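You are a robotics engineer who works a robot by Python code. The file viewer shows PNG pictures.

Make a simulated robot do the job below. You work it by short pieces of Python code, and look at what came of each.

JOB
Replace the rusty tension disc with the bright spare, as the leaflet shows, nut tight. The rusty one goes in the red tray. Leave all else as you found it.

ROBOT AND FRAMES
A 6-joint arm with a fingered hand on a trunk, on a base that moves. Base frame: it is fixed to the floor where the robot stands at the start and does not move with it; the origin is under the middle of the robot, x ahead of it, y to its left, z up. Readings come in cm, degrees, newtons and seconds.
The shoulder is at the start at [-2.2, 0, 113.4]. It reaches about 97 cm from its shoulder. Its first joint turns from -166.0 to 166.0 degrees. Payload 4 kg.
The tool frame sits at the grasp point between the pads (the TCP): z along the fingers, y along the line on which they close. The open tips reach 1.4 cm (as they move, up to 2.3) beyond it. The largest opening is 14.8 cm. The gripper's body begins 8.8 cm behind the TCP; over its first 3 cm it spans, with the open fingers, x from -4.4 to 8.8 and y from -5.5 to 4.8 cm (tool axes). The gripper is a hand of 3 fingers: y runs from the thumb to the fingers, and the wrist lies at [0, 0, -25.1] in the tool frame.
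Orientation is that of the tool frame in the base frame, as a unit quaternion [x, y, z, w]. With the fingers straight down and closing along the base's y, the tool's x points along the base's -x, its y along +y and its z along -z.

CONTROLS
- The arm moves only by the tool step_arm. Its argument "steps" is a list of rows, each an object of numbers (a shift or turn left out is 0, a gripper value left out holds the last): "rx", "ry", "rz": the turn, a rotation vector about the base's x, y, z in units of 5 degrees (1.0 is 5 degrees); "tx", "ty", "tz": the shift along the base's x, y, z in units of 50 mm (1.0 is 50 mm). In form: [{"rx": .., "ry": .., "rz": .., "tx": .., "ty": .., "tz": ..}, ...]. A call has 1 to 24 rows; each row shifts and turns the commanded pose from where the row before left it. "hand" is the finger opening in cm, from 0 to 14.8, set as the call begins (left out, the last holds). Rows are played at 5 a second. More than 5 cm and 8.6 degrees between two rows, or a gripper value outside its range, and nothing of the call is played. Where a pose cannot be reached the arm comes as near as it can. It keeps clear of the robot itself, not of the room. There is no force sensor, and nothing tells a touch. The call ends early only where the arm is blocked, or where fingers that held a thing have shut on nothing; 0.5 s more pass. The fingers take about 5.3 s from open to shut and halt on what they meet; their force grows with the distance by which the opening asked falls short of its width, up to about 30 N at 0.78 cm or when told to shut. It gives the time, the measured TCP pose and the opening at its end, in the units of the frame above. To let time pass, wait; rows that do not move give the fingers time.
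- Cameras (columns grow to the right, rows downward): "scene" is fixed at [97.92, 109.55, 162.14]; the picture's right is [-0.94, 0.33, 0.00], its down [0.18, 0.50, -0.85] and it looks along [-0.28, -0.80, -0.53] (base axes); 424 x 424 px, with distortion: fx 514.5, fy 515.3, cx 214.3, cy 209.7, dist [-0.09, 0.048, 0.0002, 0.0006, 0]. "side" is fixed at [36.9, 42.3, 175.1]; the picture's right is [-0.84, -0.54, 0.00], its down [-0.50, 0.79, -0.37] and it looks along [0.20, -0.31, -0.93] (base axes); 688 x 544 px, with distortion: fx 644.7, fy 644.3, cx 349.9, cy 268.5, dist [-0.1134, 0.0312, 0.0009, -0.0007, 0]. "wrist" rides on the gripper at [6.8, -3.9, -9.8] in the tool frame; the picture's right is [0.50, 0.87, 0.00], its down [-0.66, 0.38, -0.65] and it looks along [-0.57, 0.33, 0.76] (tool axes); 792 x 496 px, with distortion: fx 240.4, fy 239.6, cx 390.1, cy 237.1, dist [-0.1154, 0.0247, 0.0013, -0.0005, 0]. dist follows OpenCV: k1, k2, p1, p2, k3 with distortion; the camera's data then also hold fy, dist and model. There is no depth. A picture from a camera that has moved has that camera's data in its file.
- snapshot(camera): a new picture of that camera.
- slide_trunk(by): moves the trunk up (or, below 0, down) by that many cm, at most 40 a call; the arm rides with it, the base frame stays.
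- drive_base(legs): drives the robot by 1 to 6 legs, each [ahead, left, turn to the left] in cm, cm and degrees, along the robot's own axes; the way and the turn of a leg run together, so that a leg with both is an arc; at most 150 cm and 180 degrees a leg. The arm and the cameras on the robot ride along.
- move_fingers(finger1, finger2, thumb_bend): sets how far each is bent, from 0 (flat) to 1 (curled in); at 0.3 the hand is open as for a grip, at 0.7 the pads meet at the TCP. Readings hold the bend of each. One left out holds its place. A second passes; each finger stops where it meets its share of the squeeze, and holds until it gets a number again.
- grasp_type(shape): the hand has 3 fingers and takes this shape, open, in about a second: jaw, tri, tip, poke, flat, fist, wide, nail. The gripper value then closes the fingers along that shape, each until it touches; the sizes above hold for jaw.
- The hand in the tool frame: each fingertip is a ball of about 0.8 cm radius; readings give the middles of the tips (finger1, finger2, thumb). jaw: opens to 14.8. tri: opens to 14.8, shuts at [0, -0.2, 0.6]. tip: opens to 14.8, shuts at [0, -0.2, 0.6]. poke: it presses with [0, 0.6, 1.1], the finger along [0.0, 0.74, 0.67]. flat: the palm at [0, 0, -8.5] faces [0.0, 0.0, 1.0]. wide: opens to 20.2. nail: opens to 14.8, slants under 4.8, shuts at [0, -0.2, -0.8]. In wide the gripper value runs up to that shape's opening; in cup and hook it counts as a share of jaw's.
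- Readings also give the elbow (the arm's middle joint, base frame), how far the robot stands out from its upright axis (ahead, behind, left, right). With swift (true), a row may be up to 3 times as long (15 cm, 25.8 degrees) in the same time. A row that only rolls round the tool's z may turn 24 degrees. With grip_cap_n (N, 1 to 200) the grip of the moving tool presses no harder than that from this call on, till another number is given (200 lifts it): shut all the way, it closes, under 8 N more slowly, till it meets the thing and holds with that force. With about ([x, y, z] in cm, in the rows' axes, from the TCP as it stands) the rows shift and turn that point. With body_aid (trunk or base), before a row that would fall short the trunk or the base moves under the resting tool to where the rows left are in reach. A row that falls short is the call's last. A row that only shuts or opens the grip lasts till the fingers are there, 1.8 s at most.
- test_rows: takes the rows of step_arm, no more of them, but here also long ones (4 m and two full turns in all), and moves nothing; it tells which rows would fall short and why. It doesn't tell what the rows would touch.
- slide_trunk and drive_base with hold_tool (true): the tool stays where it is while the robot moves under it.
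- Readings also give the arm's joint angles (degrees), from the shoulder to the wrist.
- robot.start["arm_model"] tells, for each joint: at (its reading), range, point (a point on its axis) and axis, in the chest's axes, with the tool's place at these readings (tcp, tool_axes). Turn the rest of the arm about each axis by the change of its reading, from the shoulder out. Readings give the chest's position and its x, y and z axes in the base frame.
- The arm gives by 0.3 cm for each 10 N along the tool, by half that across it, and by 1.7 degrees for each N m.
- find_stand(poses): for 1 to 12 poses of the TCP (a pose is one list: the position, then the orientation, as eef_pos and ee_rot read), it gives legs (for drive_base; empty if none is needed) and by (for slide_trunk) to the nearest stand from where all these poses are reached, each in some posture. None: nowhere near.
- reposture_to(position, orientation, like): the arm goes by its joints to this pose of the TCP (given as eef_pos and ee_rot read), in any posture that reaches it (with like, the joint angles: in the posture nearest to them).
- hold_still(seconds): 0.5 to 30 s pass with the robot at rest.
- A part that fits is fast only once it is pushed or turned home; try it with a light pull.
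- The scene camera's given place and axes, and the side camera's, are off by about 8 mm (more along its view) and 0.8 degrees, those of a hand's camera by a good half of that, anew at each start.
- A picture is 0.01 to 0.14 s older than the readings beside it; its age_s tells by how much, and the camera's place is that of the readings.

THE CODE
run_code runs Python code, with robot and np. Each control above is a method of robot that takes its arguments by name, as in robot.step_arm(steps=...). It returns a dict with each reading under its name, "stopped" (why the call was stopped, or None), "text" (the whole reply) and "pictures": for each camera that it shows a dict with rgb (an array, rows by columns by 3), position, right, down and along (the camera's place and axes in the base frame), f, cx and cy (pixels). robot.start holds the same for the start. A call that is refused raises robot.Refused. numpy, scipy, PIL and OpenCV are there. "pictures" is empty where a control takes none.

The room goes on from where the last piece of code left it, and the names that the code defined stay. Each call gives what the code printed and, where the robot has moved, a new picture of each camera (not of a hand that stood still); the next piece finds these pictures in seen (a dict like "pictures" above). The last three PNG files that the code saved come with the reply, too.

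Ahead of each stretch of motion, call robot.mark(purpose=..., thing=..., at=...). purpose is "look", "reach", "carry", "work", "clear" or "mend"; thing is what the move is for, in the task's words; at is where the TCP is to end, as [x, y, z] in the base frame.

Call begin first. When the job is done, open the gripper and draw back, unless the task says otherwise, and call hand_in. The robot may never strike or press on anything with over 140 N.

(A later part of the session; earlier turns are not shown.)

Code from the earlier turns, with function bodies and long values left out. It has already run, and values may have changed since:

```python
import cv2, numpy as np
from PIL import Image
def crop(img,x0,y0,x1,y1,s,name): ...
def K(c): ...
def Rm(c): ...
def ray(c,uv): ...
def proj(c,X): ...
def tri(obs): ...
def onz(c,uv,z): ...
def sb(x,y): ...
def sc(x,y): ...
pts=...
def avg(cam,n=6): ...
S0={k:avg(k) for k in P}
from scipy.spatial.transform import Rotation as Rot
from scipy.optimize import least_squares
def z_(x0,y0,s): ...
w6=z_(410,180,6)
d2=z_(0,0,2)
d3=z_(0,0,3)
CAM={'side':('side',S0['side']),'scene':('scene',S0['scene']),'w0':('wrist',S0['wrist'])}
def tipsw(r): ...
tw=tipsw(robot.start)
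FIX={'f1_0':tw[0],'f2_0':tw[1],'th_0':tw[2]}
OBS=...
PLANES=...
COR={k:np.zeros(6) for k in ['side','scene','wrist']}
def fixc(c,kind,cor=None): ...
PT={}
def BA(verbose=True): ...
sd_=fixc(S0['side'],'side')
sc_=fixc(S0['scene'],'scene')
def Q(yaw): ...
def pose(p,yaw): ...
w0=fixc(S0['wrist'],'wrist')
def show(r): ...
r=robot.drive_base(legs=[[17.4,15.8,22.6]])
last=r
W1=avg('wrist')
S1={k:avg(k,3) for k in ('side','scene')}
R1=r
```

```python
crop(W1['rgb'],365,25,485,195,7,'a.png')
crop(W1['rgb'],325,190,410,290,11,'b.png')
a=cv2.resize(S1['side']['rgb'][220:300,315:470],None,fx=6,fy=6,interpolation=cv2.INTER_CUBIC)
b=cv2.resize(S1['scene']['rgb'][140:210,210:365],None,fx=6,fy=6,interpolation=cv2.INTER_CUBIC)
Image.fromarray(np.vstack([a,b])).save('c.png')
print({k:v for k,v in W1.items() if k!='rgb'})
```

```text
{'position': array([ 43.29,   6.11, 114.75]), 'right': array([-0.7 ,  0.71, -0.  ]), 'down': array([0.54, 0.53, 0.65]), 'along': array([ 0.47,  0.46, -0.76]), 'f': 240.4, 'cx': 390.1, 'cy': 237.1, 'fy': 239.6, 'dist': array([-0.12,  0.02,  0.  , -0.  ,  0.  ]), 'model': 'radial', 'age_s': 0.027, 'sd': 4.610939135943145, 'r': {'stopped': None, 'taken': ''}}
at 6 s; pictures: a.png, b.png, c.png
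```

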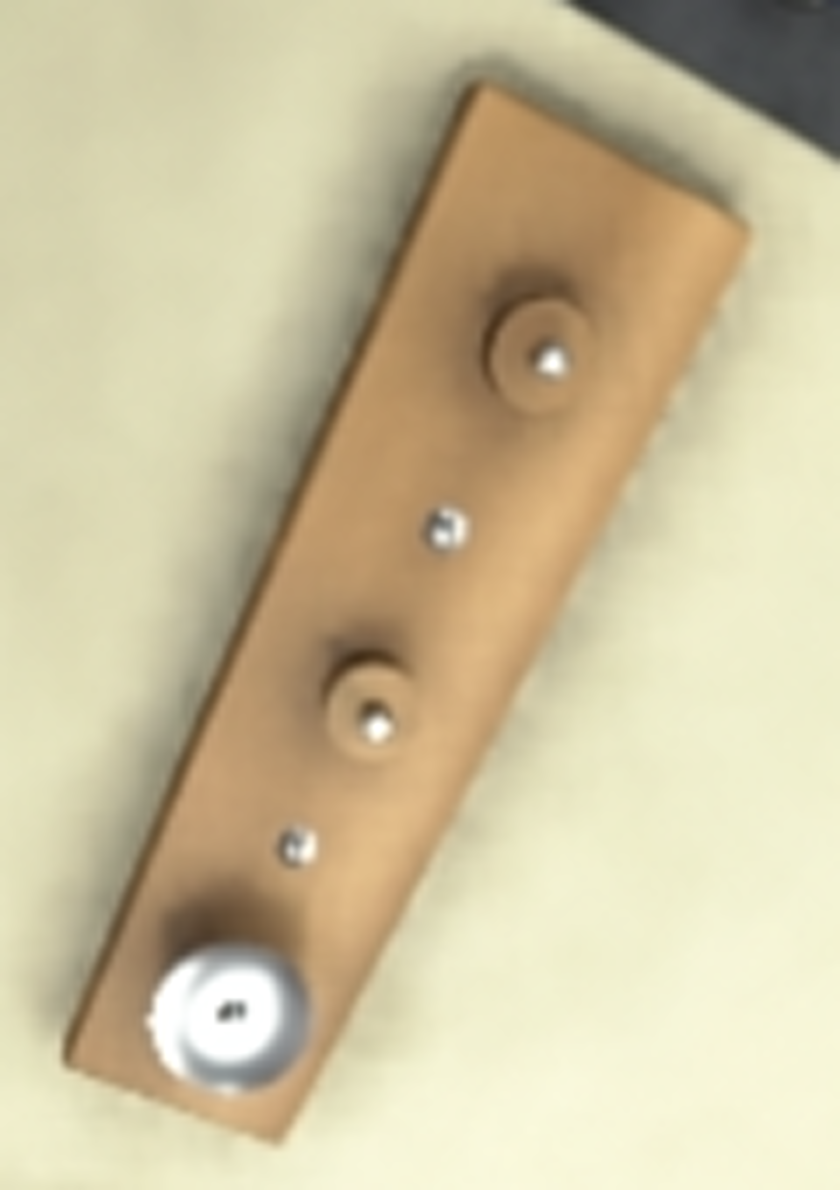

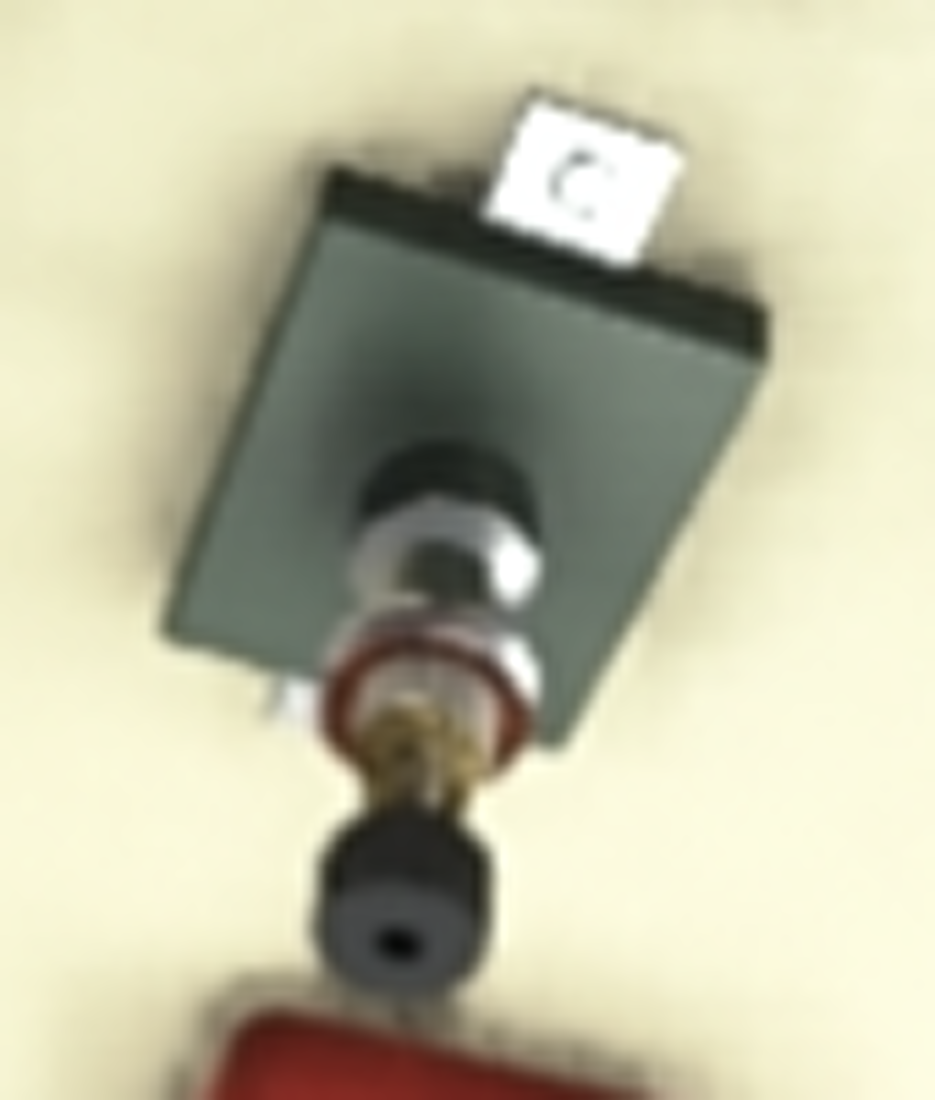

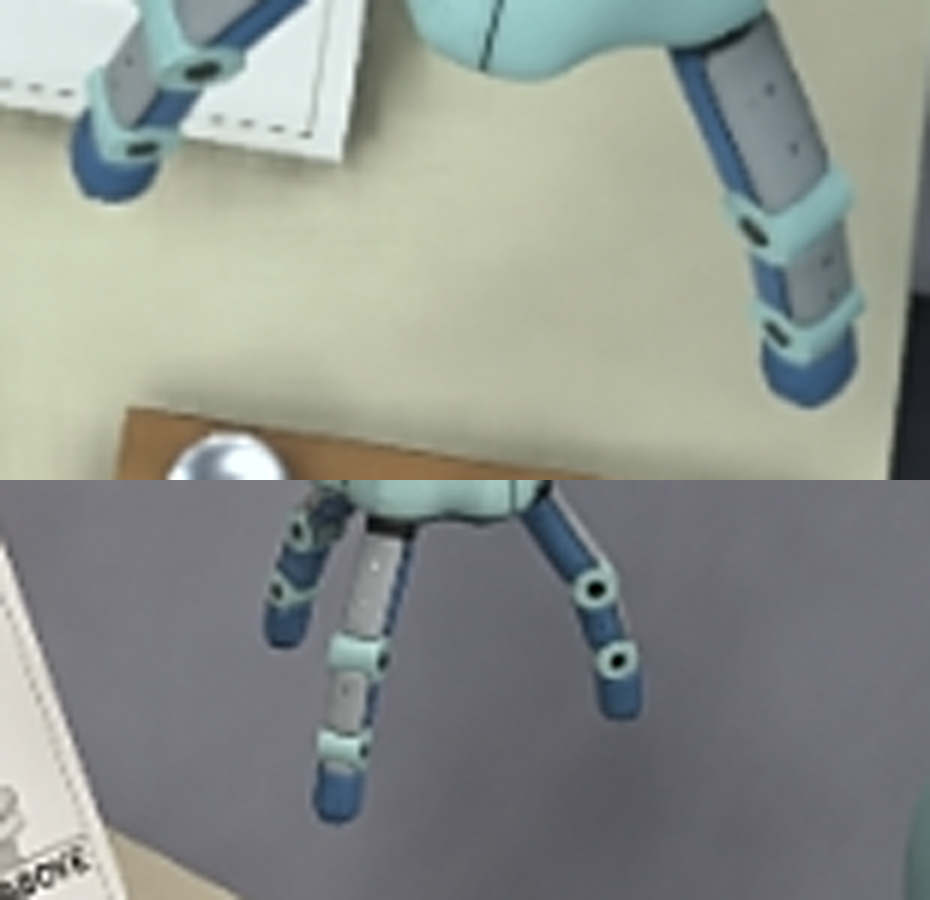

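```python
A=z_(365,25,7);B=z_(325,190,11);C=z_(315,220,6);D=z_(210,140,6)
CAM['w1']=('wrist',W1)
for k,uv in {'p3':A(551,361),'p2':A(377,726),'s2':A(445,529),'s1':A(297,846),'rc3':A(751,230),'rc1':A(279,1147),'rc2':A(68,1066),
 'nut':B(400,942),'b2':B(585,185),'gc3':B(768,362),'gc2':B(163,637),'gc1':B(560,752),'T1':d2(1159,219),'L3':d2(655,253),'L1':d2(265,843)}.items(): OBS.append(('w1',k,uv,.4))
tw=tipsw(R1); FIX.update({'f1_1':tw[0],'f2_1':tw[1],'th_1':tw[2]})
OBS+=[('side','f1_1',C(809,366),1),('side','f2_1',C(114,163),1),('scene','f1_1',D(620,700-480),.7),('scene','f2_1',D(337,802-480),.7),('scene','th_1',D(286,628-480),.7)]
OBS=[(v,n,uv,s*4 if (v=='w0' and n in FIX) else s) for v,n,uv,s in OBS]
import inspect
ES=[.07,.07,.07,.12,.12,.12]
def BA(verbose=True):
    names=sorted({o[1] for o in OBS if o[1] not in FIX})
    for n in names:
        if n not in PT:
            ob=[(fixc(CAM[o[0]][1],CAM[o[0]][0]),o[2]) for o in OBS if o[1]==n]
            PT[n]=tri(ob)[0] if len(ob)>1 else onz(*ob[0],81)
    ks=['side','scene','wrist']; wv=[v for v in CAM if CAM[v][0]=='wrist']
    x0=np.concatenate([COR[k] for k in ks]+[PT[n] for n in names]+[np.zeros(6*len(wv))])
    idx={v:[i for i,o in enumerate(OBS) if o[0]==v] for v in CAM}
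    UV=np.array([o[2] for o in OBS]); SG=np.array([o[3] for o in OBS])[:,None]
    def un(x):
        cor={k:x[6*i:6*i+6] for i,k in enumerate(ks)}
        p={n:x[18+3*i:21+3*i] for i,n in enumerate(names)}; p.update(FIX)
        e=x[18+3*len(names):].reshape(-1,6)
        return cor,p,dict(zip(wv,e))
    def f(x):
        cor,p,e=un(x); pr=np.zeros_like(UV)
        for v,(k,c) in CAM.items():
            if idx[v]: pr[idx[v]]=proj(fixc(c,k,cor[k]+e.get(v,0)),[p[OBS[i][1]] for i in idx[v]])
        r=[((pr-UV)/SG).ravel()]
        r+=[cor['side']/[.6,.6,1,.6,.6,.6],cor['scene']/[.6,.6,1,.6,.6,.6],cor['wrist']/[.3,.3,.45,.35,.35,.35]]
        r+=[v/ES for v in e.values()]
        for pl in PLANES:
            z=np.array([p[n][2] for n in pl]); r.append((z-z.mean())/.03)
        return np.concatenate(r)
    s=least_squares(f,x0,loss='soft_l1',f_scale=1.5)
    cor,p,e=un(s.x); COR.update(cor); PT.update(p)
    sd=np.sqrt(np.diag(np.linalg.inv(s.jac.T@s.jac)))
    if verbose:
        print('cost',s.cost,len(s.fun)-len(x0)); 
        for i,k in enumerate(ks): print(k,COR[k],sd[6*i:6*i+6])
        for i,n in enumerate(names): print(n,PT[n],sd[18+3*i:21+3*i])
        for i,o in enumerate(OBS):
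            if np.abs(s.fun[2*i:2*i+2]).max()>2: print('res',o[0],o[1],s.fun[2*i:2*i+2]*o[3])
        print(e)
    return e
E=BA()
```

```text
cost 29.321929020828993 121
side [ 0.13 -0.48 -0.38  0.4  -0.05 -0.26] [0.31 0.34 0.28 0.23 0.22 0.16]
scene [-0.85 -0.41  0.76 -0.28  0.53 -0.39] [0.44 0.42 0.52 0.19 0.19 0.15]
wrist [-0.2  -0.28  0.55 -0.12 -0.3   0.39] [0.12 0.14 0.11 0.16 0.19 0.18]
L1 [ 99.89   8.01 108.47] [0.24 0.2  0.14]
L2 [ 60.87  -7.54 108.46] [0.11 0.13 0.13]
L3 [55.32  6.4  82.3 ] [0.1  0.13 0.19]
L4 [94.4  21.98 82.3 ] [0.25 0.23 0.19]
T1 [29.99 27.55 81.65] [0.13 0.15 0.18]
T2 [85.29 50.82 81.65] [0.23 0.26 0.18]
T3 [109.06  -6.67  81.65] [0.33 0.35 0.18]
T4 [ 54.05 -29.36  81.65] [0.19 0.31 0.18]
b1 [70.31 24.03 82.27] [0.15 0.17 0.17]
b2 [59.75 19.52 82.27] [0.12 0.14 0.17]
gc1 [67.8  26.54 83.25] [0.14 0.16 0.16]
gc2 [70.43 20.25 83.26] [0.14 0.16 0.16]
gc3 [59.58 23.06 83.26] [0.12 0.14 0.16]
nut [65.01 21.67 91.97] [0.12 0.13 0.15]
p1 [52.5  16.59 84.91] [0.1  0.13 0.15]
p2 [46.98 14.18 84.91] [0.08 0.12 0.15]
p3 [41.43 11.84 84.91] [0.08 0.11 0.15]
rc1 [54.34 19.87 82.86] [0.1  0.13 0.16]
rc2 [56.17 15.42 82.87] [0.1  0.13 0.16]
rc3 [37.81 12.89 82.88] [0.09 0.12 0.16]
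s1 [49.73 15.32 83.09] [0.09 0.12 0.16]
s2 [44.17 12.99 83.1 ] [0.08 0.12 0.16]
{'w0': array([ 0.01,  0.02,  0.05,  0.01, -0.06,  0.06]), 'w1': array([-0.03, -0.03, -0.03, -0.02,  0.03, -0.02])}
at 6 s; pictures: none, as the robot has not moved
```

```python
cmd_p=np.array([48.89,11.49,105.02]); cmd_yaw=14.6; LOG=[]
def play(path,**kw):
    """path: list of (p, yaw); sends as rows"""
    global cmd_p,cmd_yaw,last
    rows=[];p0=cmd_p.copy();y0=cmd_yaw
    for p,y in path:
        d=(np.array(p)-p0)/5
        rows.append({'tx':float(d[0]),'ty':float(d[1]),'tz':float(d[2]),'rz':float((y-y0)/5)}); p0=np.array(p,float);y0=y
    r=robot.step_arm(steps=rows,**kw); cmd_p=p0;cmd_yaw=y0; last=r
    rep(r); return r
def rep(r):
    e=(Rot.from_quat(r['ee_rot'])*Q(cmd_yaw).inv()).as_rotvec(degrees=True)
    LOG.append((cmd_p.copy(),cmd_yaw,{k:v for k,v in r.items() if k!='pictures'}))
    print('t',r['clock'],'cmd',cmd_p,round(cmd_yaw,1),'err',np.array(r['eef_pos'])-cmd_p,e,'gap',r['finger_gap'],'tips',r['fingertips'],'j',r['joint angles'],'STOP '+r['stopped'] if r['stopped'] else '')
def line(p,yaw=None,n=None,v=3.,w=8.4,p0=None,y0=None):
    p0=cmd_p if p0 is None else np.array(p0,float); y0=cmd_yaw if y0 is None else y0
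    p=np.array(p,float); yaw=y0 if yaw is None else yaw
    if n is None: n=max(1,int(np.ceil(max(np.linalg.norm(p-p0)/v,abs(yaw-y0)/w)-1e-9)))
    return [(p0+(p-p0)*i/n,y0+(yaw-y0)*i/n) for i in range(1,n+1)]
V={}
def grab(name,fixed=True):
    V[name]={'wrist':avg('wrist',4),'p':cmd_p.copy(),'yaw':cmd_yaw,'r':LOG[-1][2]}
    if fixed:
        for k in ('side','scene'): V[name][k]=avg(k,2)
    return V[name]
robot.mark(purpose='reach',thing='nut',at=[65.0,21.7,92.3])
play(line([59,18.5,99.5],-118),hand=4.6); grab('w2')
play(line([65.0,21.7,95.5],-242)); grab('w3')
crop(V['w2']['wrist']['rgb'],0,0,792,496,2,'a.png');crop(V['w3']['wrist']['rgb'],0,0,792,496,2,'b.png')
```

```text
t 9.7 cmd [59.  18.5 99.5] -118.0 err [0.04 0.1  0.29] [ 0.    0.   -0.15] gap 4.61 tips [[2.61, 1.52, 0.62], [-2.62, 1.51, 0.54], [0.01, -3.12, 0.59]] j [6.1, 24.1, 0.0, 97.4, 1.0, 51.4, 36.1] 
t 13.1 cmd [65.  21.7 95.5] -242.0 err [-0.09  0.08  0.15] [ 0.06  0.1  -0.26] gap 4.61 tips [[2.61, 1.52, 0.62], [-2.62, 1.51, 0.54], [0.01, -3.12, 0.59]] j [3.9, 35.9, 0.0, 83.4, 0.9, 53.7, 162.6]
at 13 s; pictures: scene, wrist, side, a.png, b.png
```

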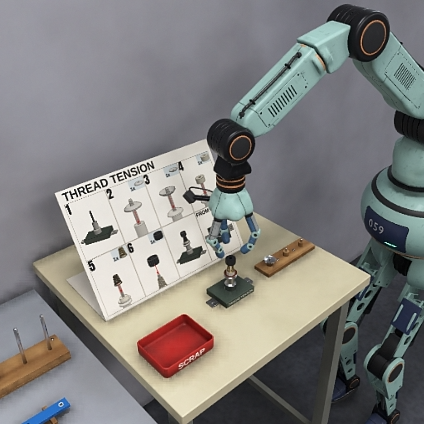

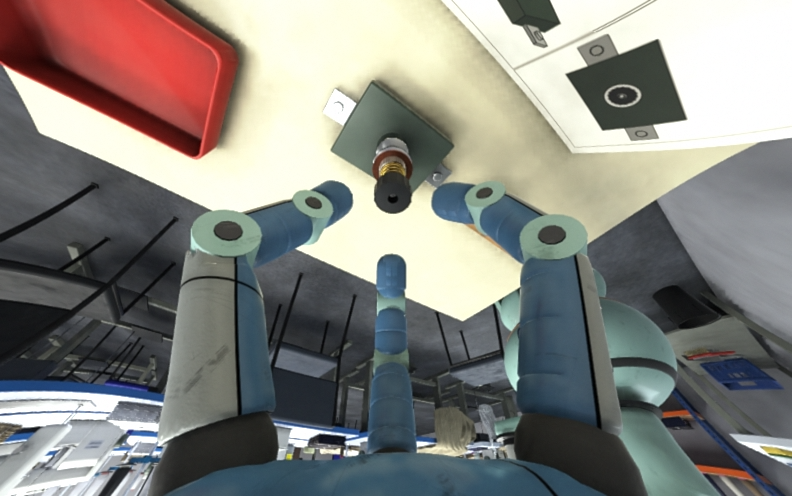

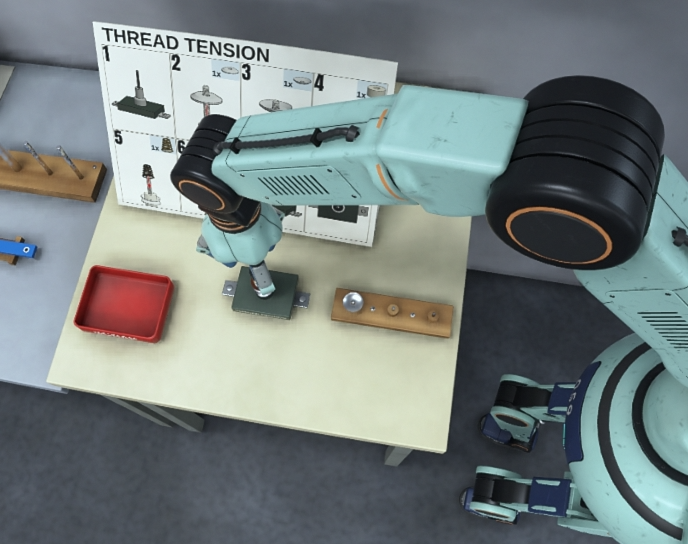

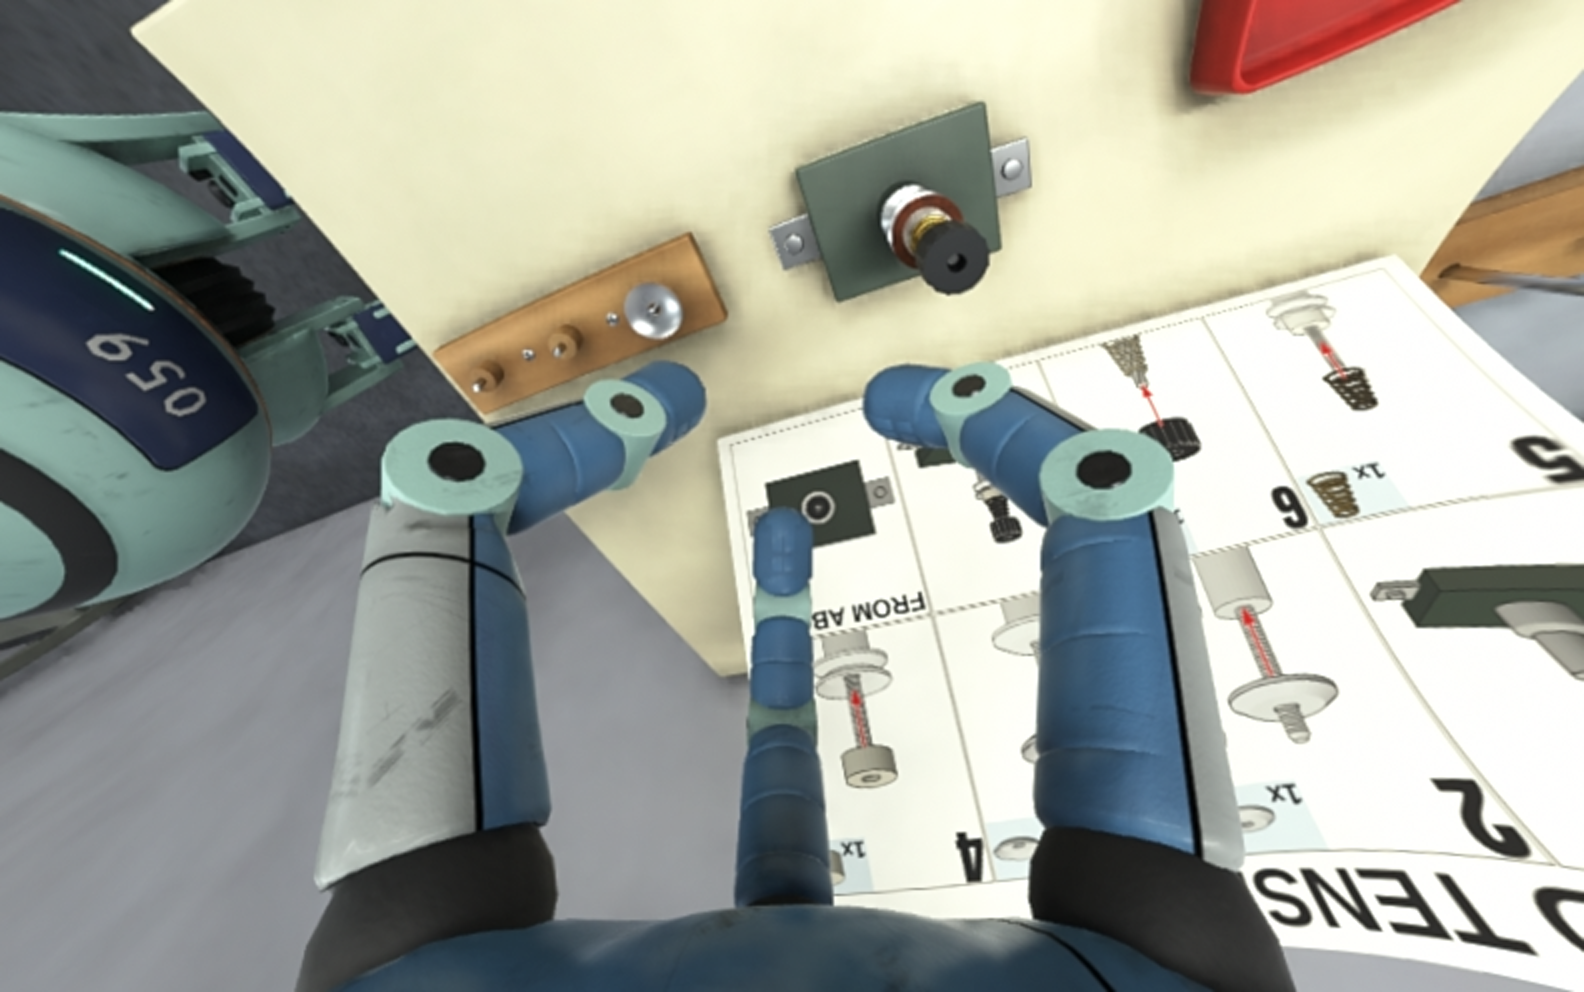

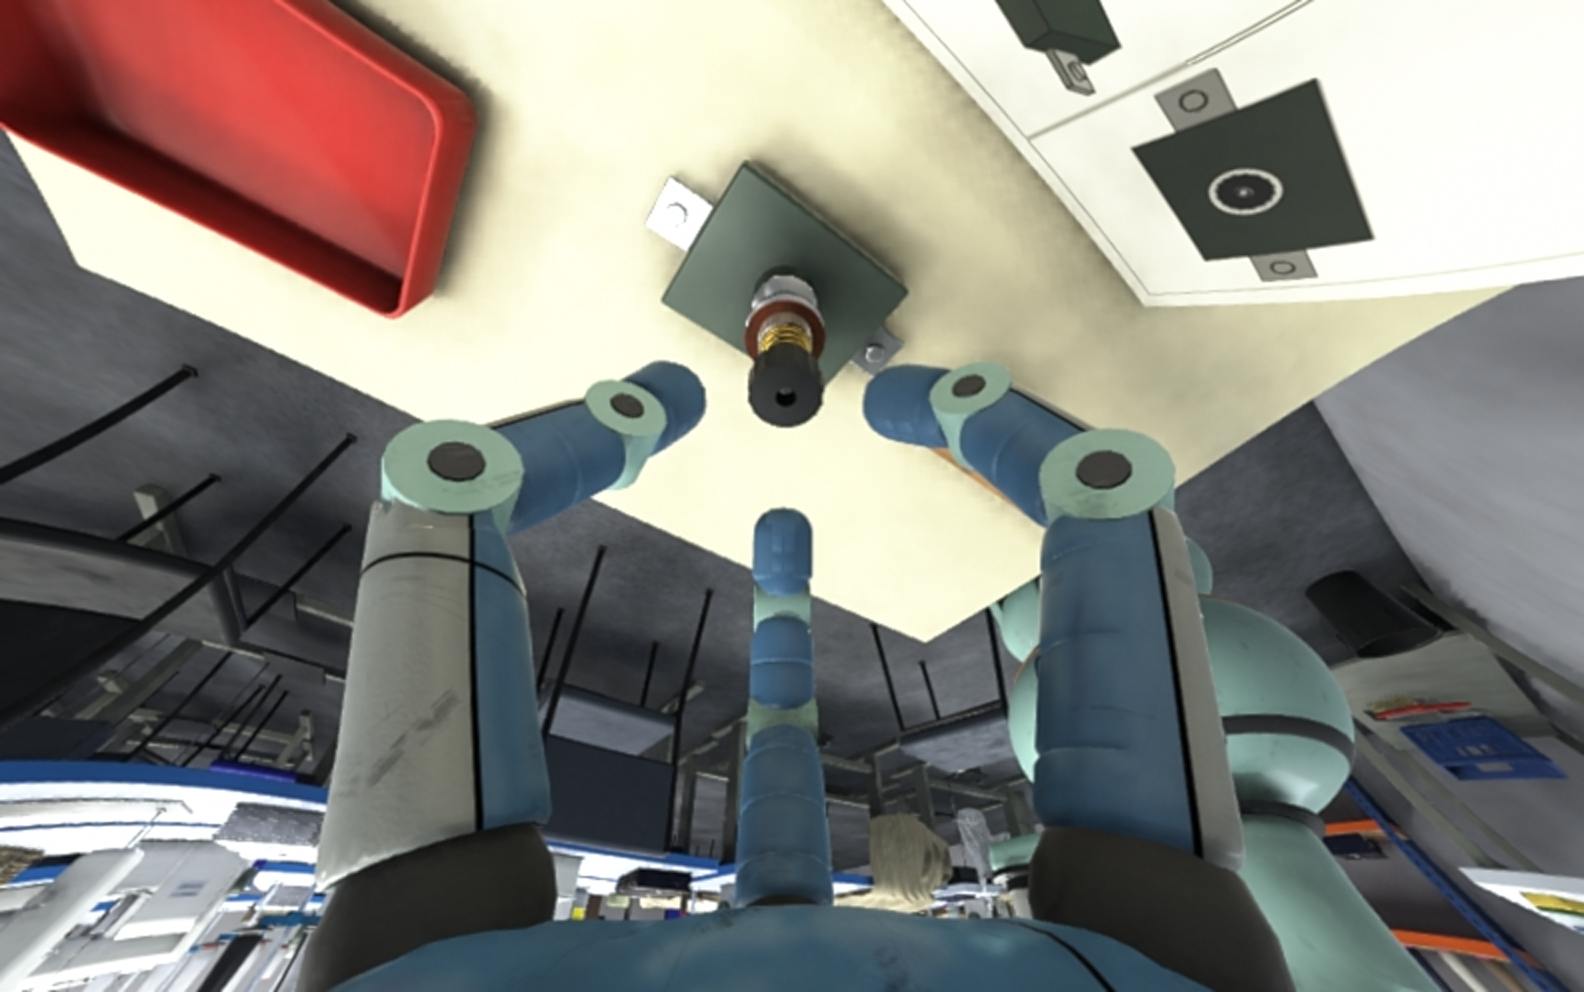

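```python
crop(V['w2']['wrist']['rgb'],375,40,525,160,8,'a.png');crop(V['w2']['wrist']['rgb'],210,105,370,215,8,'b.png');crop(V['w3']['wrist']['rgb'],315,70,465,220,8,'c.png')
for n in ('w2','w3'):
    c=V[n]['wrist']; R=Q(V[n]['yaw']).inv()
    print(R.apply(c['position']-V[n]['p']),np.round(R.apply(Rm(c)),4).tolist())
for c,p,y in ((S0['wrist'],[37.97,-9.64,104.97],0),(W1,[48.89,11.49,105.02],14.6)):
    R=Q(y).inv(); print(R.apply(c['position']-p),np.round(R.apply(Rm(c)),4).tolist())
print(last['text'])
```

```text
[ 6.97 -4.   -9.98] [[0.4995, 0.8663, -0.0011], [-0.656, 0.3774, -0.6537], [-0.5659, 0.3273, 0.7568]]
[ 6.8  -3.8  -9.72] [[0.4944, 0.8692, 0.002], [-0.6546, 0.3738, -0.657], [-0.5718, 0.3235, 0.7539]]
[ 6.88 -3.89 -9.88] [[0.4991, 0.8666, -0.0007], [-0.6564, 0.3775, -0.6532], [-0.5657, 0.3264, 0.7573]]
[ 6.78 -3.79 -9.73] [[0.5007, 0.8657, 0.0004], [-0.6546, 0.3789, -0.6542], [-0.5664, 0.3273, 0.7563]]
clock: 13.1
eef_pos: [64.91, 21.78, 95.65]
ee_rot: [0.856, -0.517, -0.001, 0.0]
finger_gap: 4.61
shape: jaw
bend: [0.58, 0.58, 0.57]
fingertips: [[2.61, 1.52, 0.62], [-2.62, 1.51, 0.54], [0.01, -3.12, 0.59]]
joint angles: [3.9, 35.9, 0.0, 83.4, 0.9, 53.7, 162.6]
elbow: [35.5, 16.09, 137.85]
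joints allow a turn about the tool's z of: [10.0, -330.0]
trunk travel left (down, up): [-28.2, 3.5]
robot x, y, heading: [9.79, 11.23, 14.7]
stands out: [63.8, 27.2, 33.5, 26.0]
chest position: [4.72, 9.9, 113.63]
chest axes: [[0.9603, 0.2501, -0.1239], [-0.2521, 0.9677, 0.0], [0.1199, 0.0312, 0.9923]]
at 13 s; pictures: a.png, b.png, c.png
```

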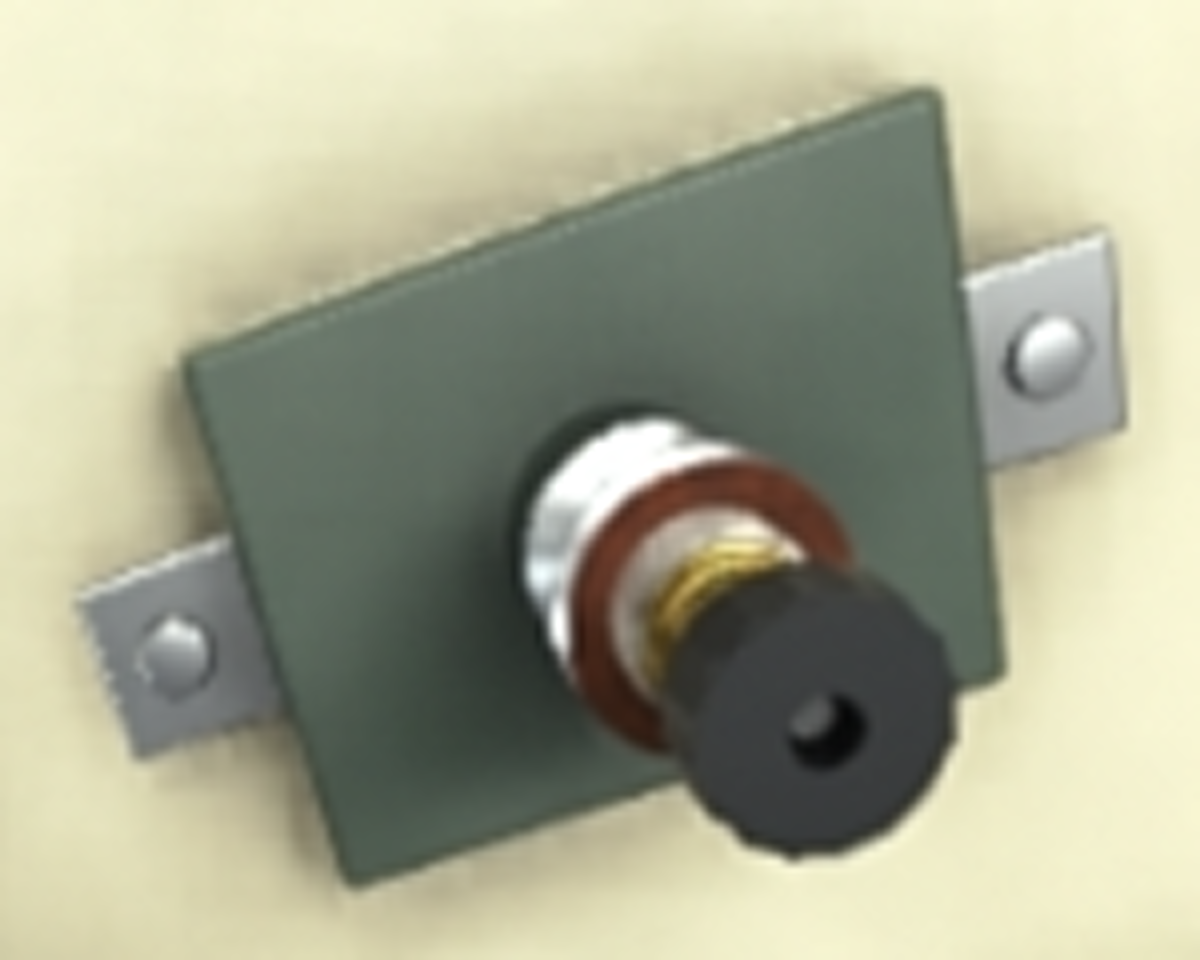

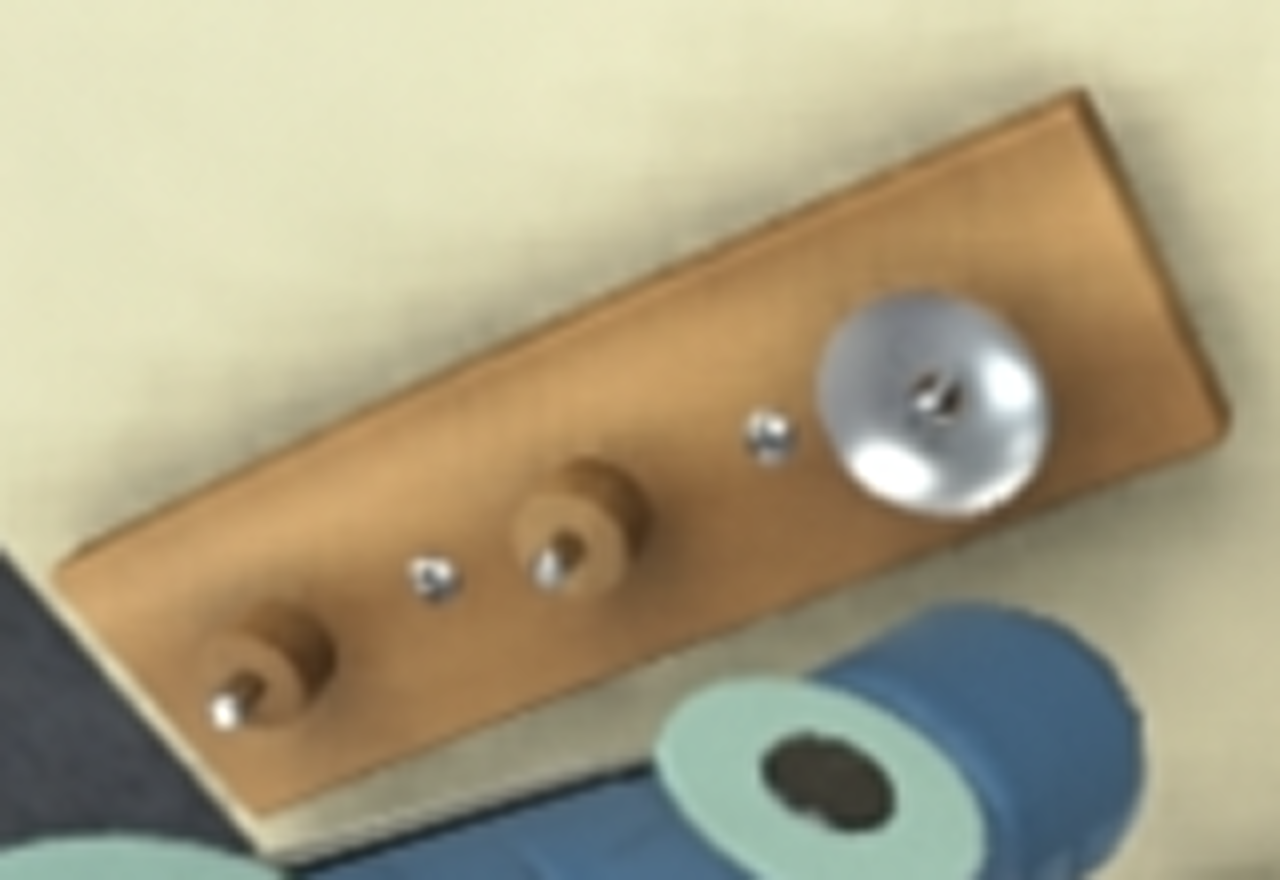

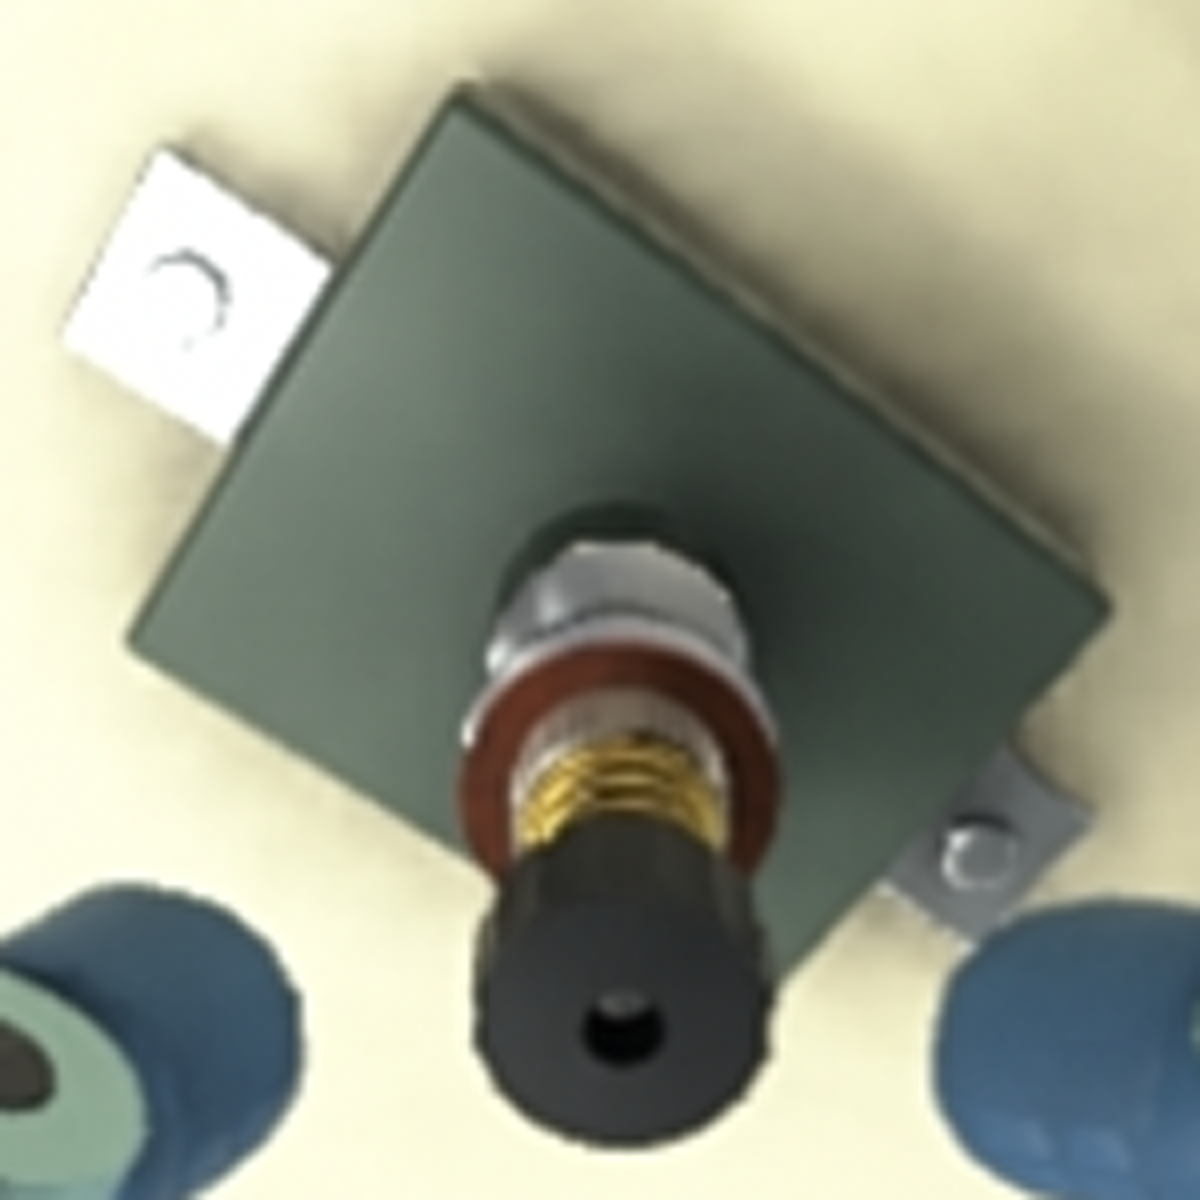

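```python
a_=np.radians(40.82)
RT=np.array([[.5,.8660,0],[-.866*np.cos(a_),.5*np.cos(a_),-np.sin(a_)],[-.866*np.sin(a_),.5*np.sin(a_),np.cos(a_)]]); PTL=np.array([6.8,-3.926,-9.8])
def nomc(c,p,yaw):
    d=dict(c); R=Q(yaw); d['position']=np.array(p)+R.apply(PTL); d['right'],d['down'],d['along']=R.apply(RT); return d
def addview(n): CAM[n]=('wrist',nomc(V[n]['wrist'],V[n]['p'],V[n]['yaw']))
CAM['w1']=('wrist',nomc(W1,[48.89,11.49,105.02],14.6)); CAM['w0']=('wrist',nomc(S0['wrist'],[37.97,-9.64,104.97],0))
addview('w2');addview('w3')
A=z_(375,40,8);B=z_(210,105,8);C=z_(315,70,8)
for k,uv in {'nut':A(828,731),'gc3':A(184,364),'gc1':A(941,90),'gc2':A(1007,677),'gc4':A(349,892),'b1':A(1049,357),'b2':A(176,657),
 'p2':B(551,569),'p3':B(228,709),'p1':B(934,402),'s1':B(770,436),'s2':B(434,578),'rc1':B(1074,100),'rc2':B(1221,440),'rc3':B(52,575),'T1':d2(131,30),'L3':d2(717,440),'L4':d2(1394,255)}.items(): OBS.append(('w2',k,uv,.4))
for k,uv in {'nut':C(624,1028),'gc1':C(123,645),'gc2':C(461,92),'gc4':C(1112,617),'b1':C(183,299),'b2':C(980,853),'T1':d2(928,642),'T2':d2(77,266),'L3':d2(1144,306)}.items(): OBS.append(('w3',k,uv,.4))
OBS+=[('w1','gc4',z_(325,190,11)(322,214),.4),('side','gc4',sb(441,150),.4),('w1','p1',z_(365,25,7)(230,1020),.5)]
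PLANES[5].append('gc4')
OBS=[(v,n,uv,.2 if n=='nut' and v in('w2','w3') else s) for v,n,uv,s in OBS]
ES=[.04,.04,.04,.1,.1,.1]
E=BA()
def cam(n): return fixc(CAM[n][1],CAM[n][0],COR[CAM[n][0]]+E.get(n,0))
def wcam(v): return fixc(nomc(v['wrist'],v['p'],v['yaw']),'wrist')
def circ(c,r,n=90): 
    t=np.linspace(0,2*np.pi,n); return np.array(c)+r*np.c_[np.cos(t),np.sin(t),0*t]
def over(c,center,half,s,circles=(),gamma=1.):
    u,v=proj(c,center)[0] if len(center)==3 else center
    hx,hy=(half,half) if np.isscalar(half) else half
    x0=max(0,int(u-hx));y0=max(0,int(v-hy))
    im=c['rgb'][y0:y0+2*hy,x0:x0+2*hx]
    if gamma!=1: im=(255*(im/255.)**gamma).astype(np.uint8)
    im=cv2.resize(im,None,fx=s,fy=s,interpolation=cv2.INTER_CUBIC)
    cols=[(0,255,0),(255,0,255),(0,255,255),(255,0,0),(0,0,255),(255,128,0)]
    for i,(cc,r) in enumerate(circles):
        for q in (proj(c,circ(cc,r,48))-[x0,y0]+.5)*s-.5: cv2.circle(im,(int(round(q[0])),int(round(q[1]))),1,cols[i%6],-1)
    print('origin',x0,y0,s)
    return im
def save(n,*ims):
    h=max(i.shape[0] for i in ims); Image.fromarray(np.hstack([np.pad(i,((0,h-i.shape[0]),(0,4),(0,0))) for i in ims])).save(n)
N=PT['nut'].copy()
cs=[(N,1.2),(N-[0,0,1.4],1.2),(N-[0,0,3.3],1.0),(N-[0,0,3.9],1.5),(N-[0,0,4.6],1.5),(N,.33)]
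save('a.png',over(cam('w2'),N-[0,0,2],36,10,cs,.7),over(cam('w3'),N-[0,0,2],(30,42),10,cs,.7))
save('b.png',over(cam('scene'),N-[0,0,3],(12,22),18,cs,.7),over(cam('w0'),N-[0,0,3],(12,22),18,cs,.7),over(cam('w1'),N-[0,0,3],(14,22),18,cs,.7))
```

```text
cost 53.188582988097416 179
side [-0.03 -0.41 -0.1   0.35 -0.21 -0.2 ] [0.26 0.28 0.18 0.17 0.16 0.12]
scene [-0.66 -0.41  1.34 -0.31  0.56 -0.35] [0.37 0.39 0.33 0.18 0.17 0.11]
wrist [-0.1  -0.22  0.59 -0.16 -0.35  0.45] [0.04 0.08 0.08 0.08 0.09 0.12]
L1 [ 99.61   8.07 108.46] [0.15 0.12 0.11]
L2 [ 60.8   -7.46 108.45] [0.09 0.08 0.11]
L3 [55.21  6.4  82.4 ] [0.05 0.05 0.13]
L4 [94.07 21.9  82.39] [0.14 0.11 0.14]
T1 [29.98 27.43 81.72] [0.09 0.07 0.13]
T2 [85.02 50.68 81.74] [0.12 0.15 0.14]
T3 [108.75  -6.54  81.73] [0.25 0.25 0.14]
T4 [ 53.97 -29.34  81.73] [0.16 0.21 0.14]
b1 [70.12 23.88 82.33] [0.06 0.06 0.13]
b2 [59.62 19.43 82.34] [0.04 0.05 0.13]
gc1 [67.64 26.49 83.35] [0.06 0.06 0.13]
gc2 [70.27 20.17 83.34] [0.06 0.06 0.13]
gc3 [59.47 23.03 83.35] [0.05 0.05 0.13]
gc4 [62.1  16.78 83.36] [0.04 0.05 0.13]
nut [64.86 21.64 92.04] [0.04 0.04 0.11]
p1 [52.47 16.49 84.96] [0.05 0.06 0.12]
p2 [46.92 14.11 84.99] [0.04 0.05 0.12]
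p3 [41.39 11.77 84.99] [0.05 0.05 0.12]
rc1 [54.23 19.82 82.97] [0.05 0.05 0.13]
rc2 [56.03 15.35 82.98] [0.05 0.05 0.13]
rc3 [37.79 12.84 82.98] [0.06 0.06 0.13]
s1 [49.66 15.27 83.17] [0.04 0.05 0.12]
s2 [44.13 12.95 83.18] [0.05 0.05 0.12]
res w3 T1 [-1.63  0.28]
res w1 p1 [0.75 1.24]
{'w0': array([ 0.  ,  0.  ,  0.  ,  0.01, -0.05,  0.03]), 'w1': array([-0.01, -0.04,  0.02, -0.05,  0.04,  0.03]), 'w2': array([ 0.01,  0.05, -0.05,  0.  , -0.02,  0.09]), 'w3': array([-0.01, -0.01,  0.02,  0.02,  0.01, -0.14])}
origin 434 87 10
origin 362 140 10
origin 218 246 18
origin 440 305 18
origin 348 237 18
at 13 s; pictures: a.png, b.png
```

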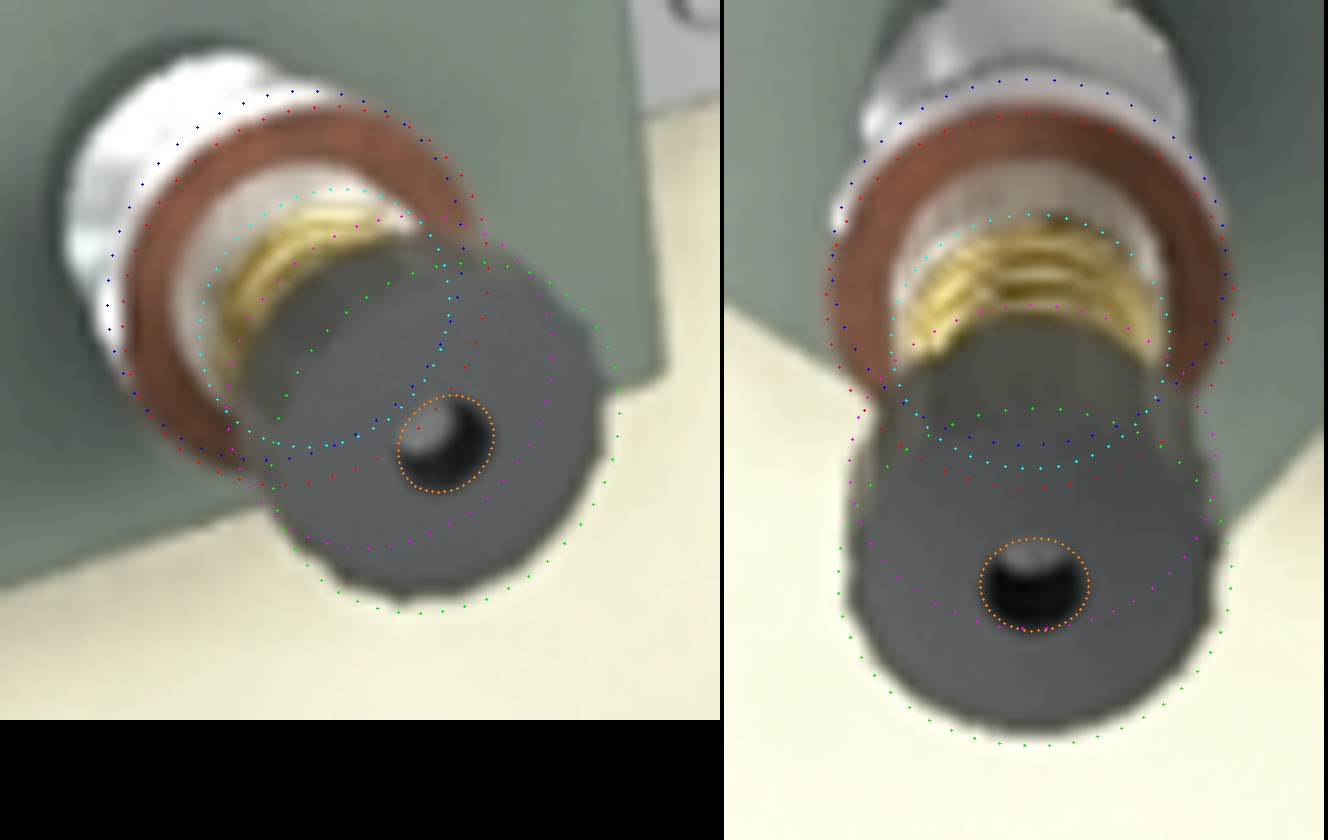

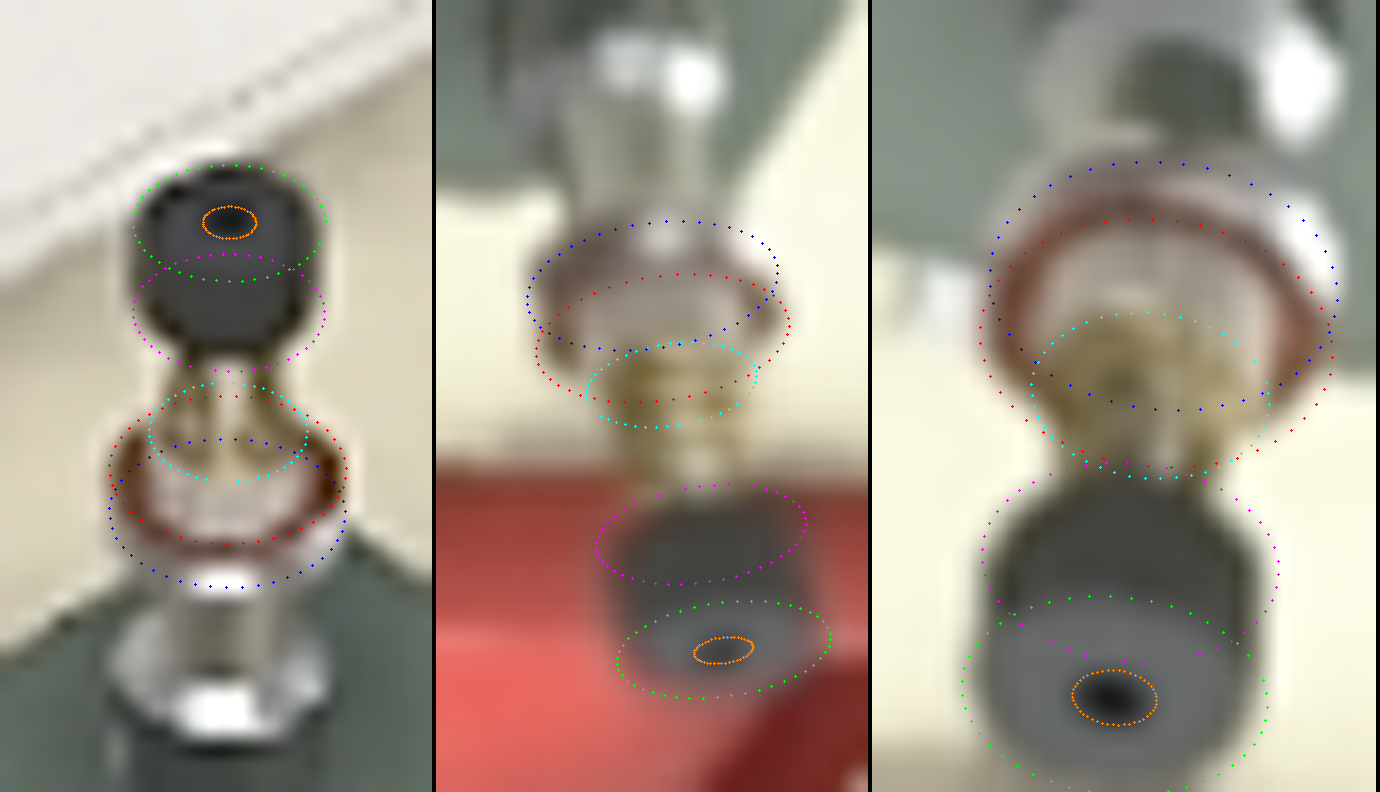

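```python
AX=np.array([64.86,21.63])
def at(z,xy=None): 
    xy=AX if xy is None else xy
    return np.array([xy[0],xy[1],z])
robot.mark(purpose='reach',thing='nut',at=at(92.0).tolist())
play(line(at(92.0),n=4),hand=3.2); grab('w4')
play(line(cmd_p,n=1),hand=0,grip_cap_n=20); grab('w5')
cs=[(N,1.1),(N-[0,0,1.4],1.1),(N,.33)]
save('a.png',over(wcam(V['w4']),N,(55,55),6,cs,.7),over(wcam(V['w5']),N,(55,55),6,cs,.7))
save('b.png',over(fixc(V['w4']['scene'],'scene'),N,26,12,cs,.7),over(fixc(V['w5']['scene'],'scene'),N,26,12,cs,.7))
```

```text
t 14.4 cmd [64.86 21.63 92.  ] -242.0 err [-0.05  0.05  0.05] [ 0.06  0.1  -0.1 ] gap 3.14 tips [[2.19, 1.19, 0.71], [-2.04, 1.17, 0.67], [-0.02, -2.41, 0.71]] j [3.9, 38.7, 0.0, 84.8, 0.9, 49.5, 162.3] 
t 15.8 cmd [64.86 21.63 92.  ] -242.0 err [ 0.05  0.15 -0.12] [ 0.06  0.1  -0.1 ] gap 1.6 tips [[1.44, 0.83, 0.48], [-1.25, 0.73, 0.5], [-0.06, -1.55, 0.61]] j [3.8, 38.8, 0.0, 84.8, 0.9, 49.3, 162.3] 
origin 335 178 6
origin 335 178 6
origin 204 231 12
origin 204 231 12
at 16 s; pictures: scene, wrist, side, a.png, b.png
```

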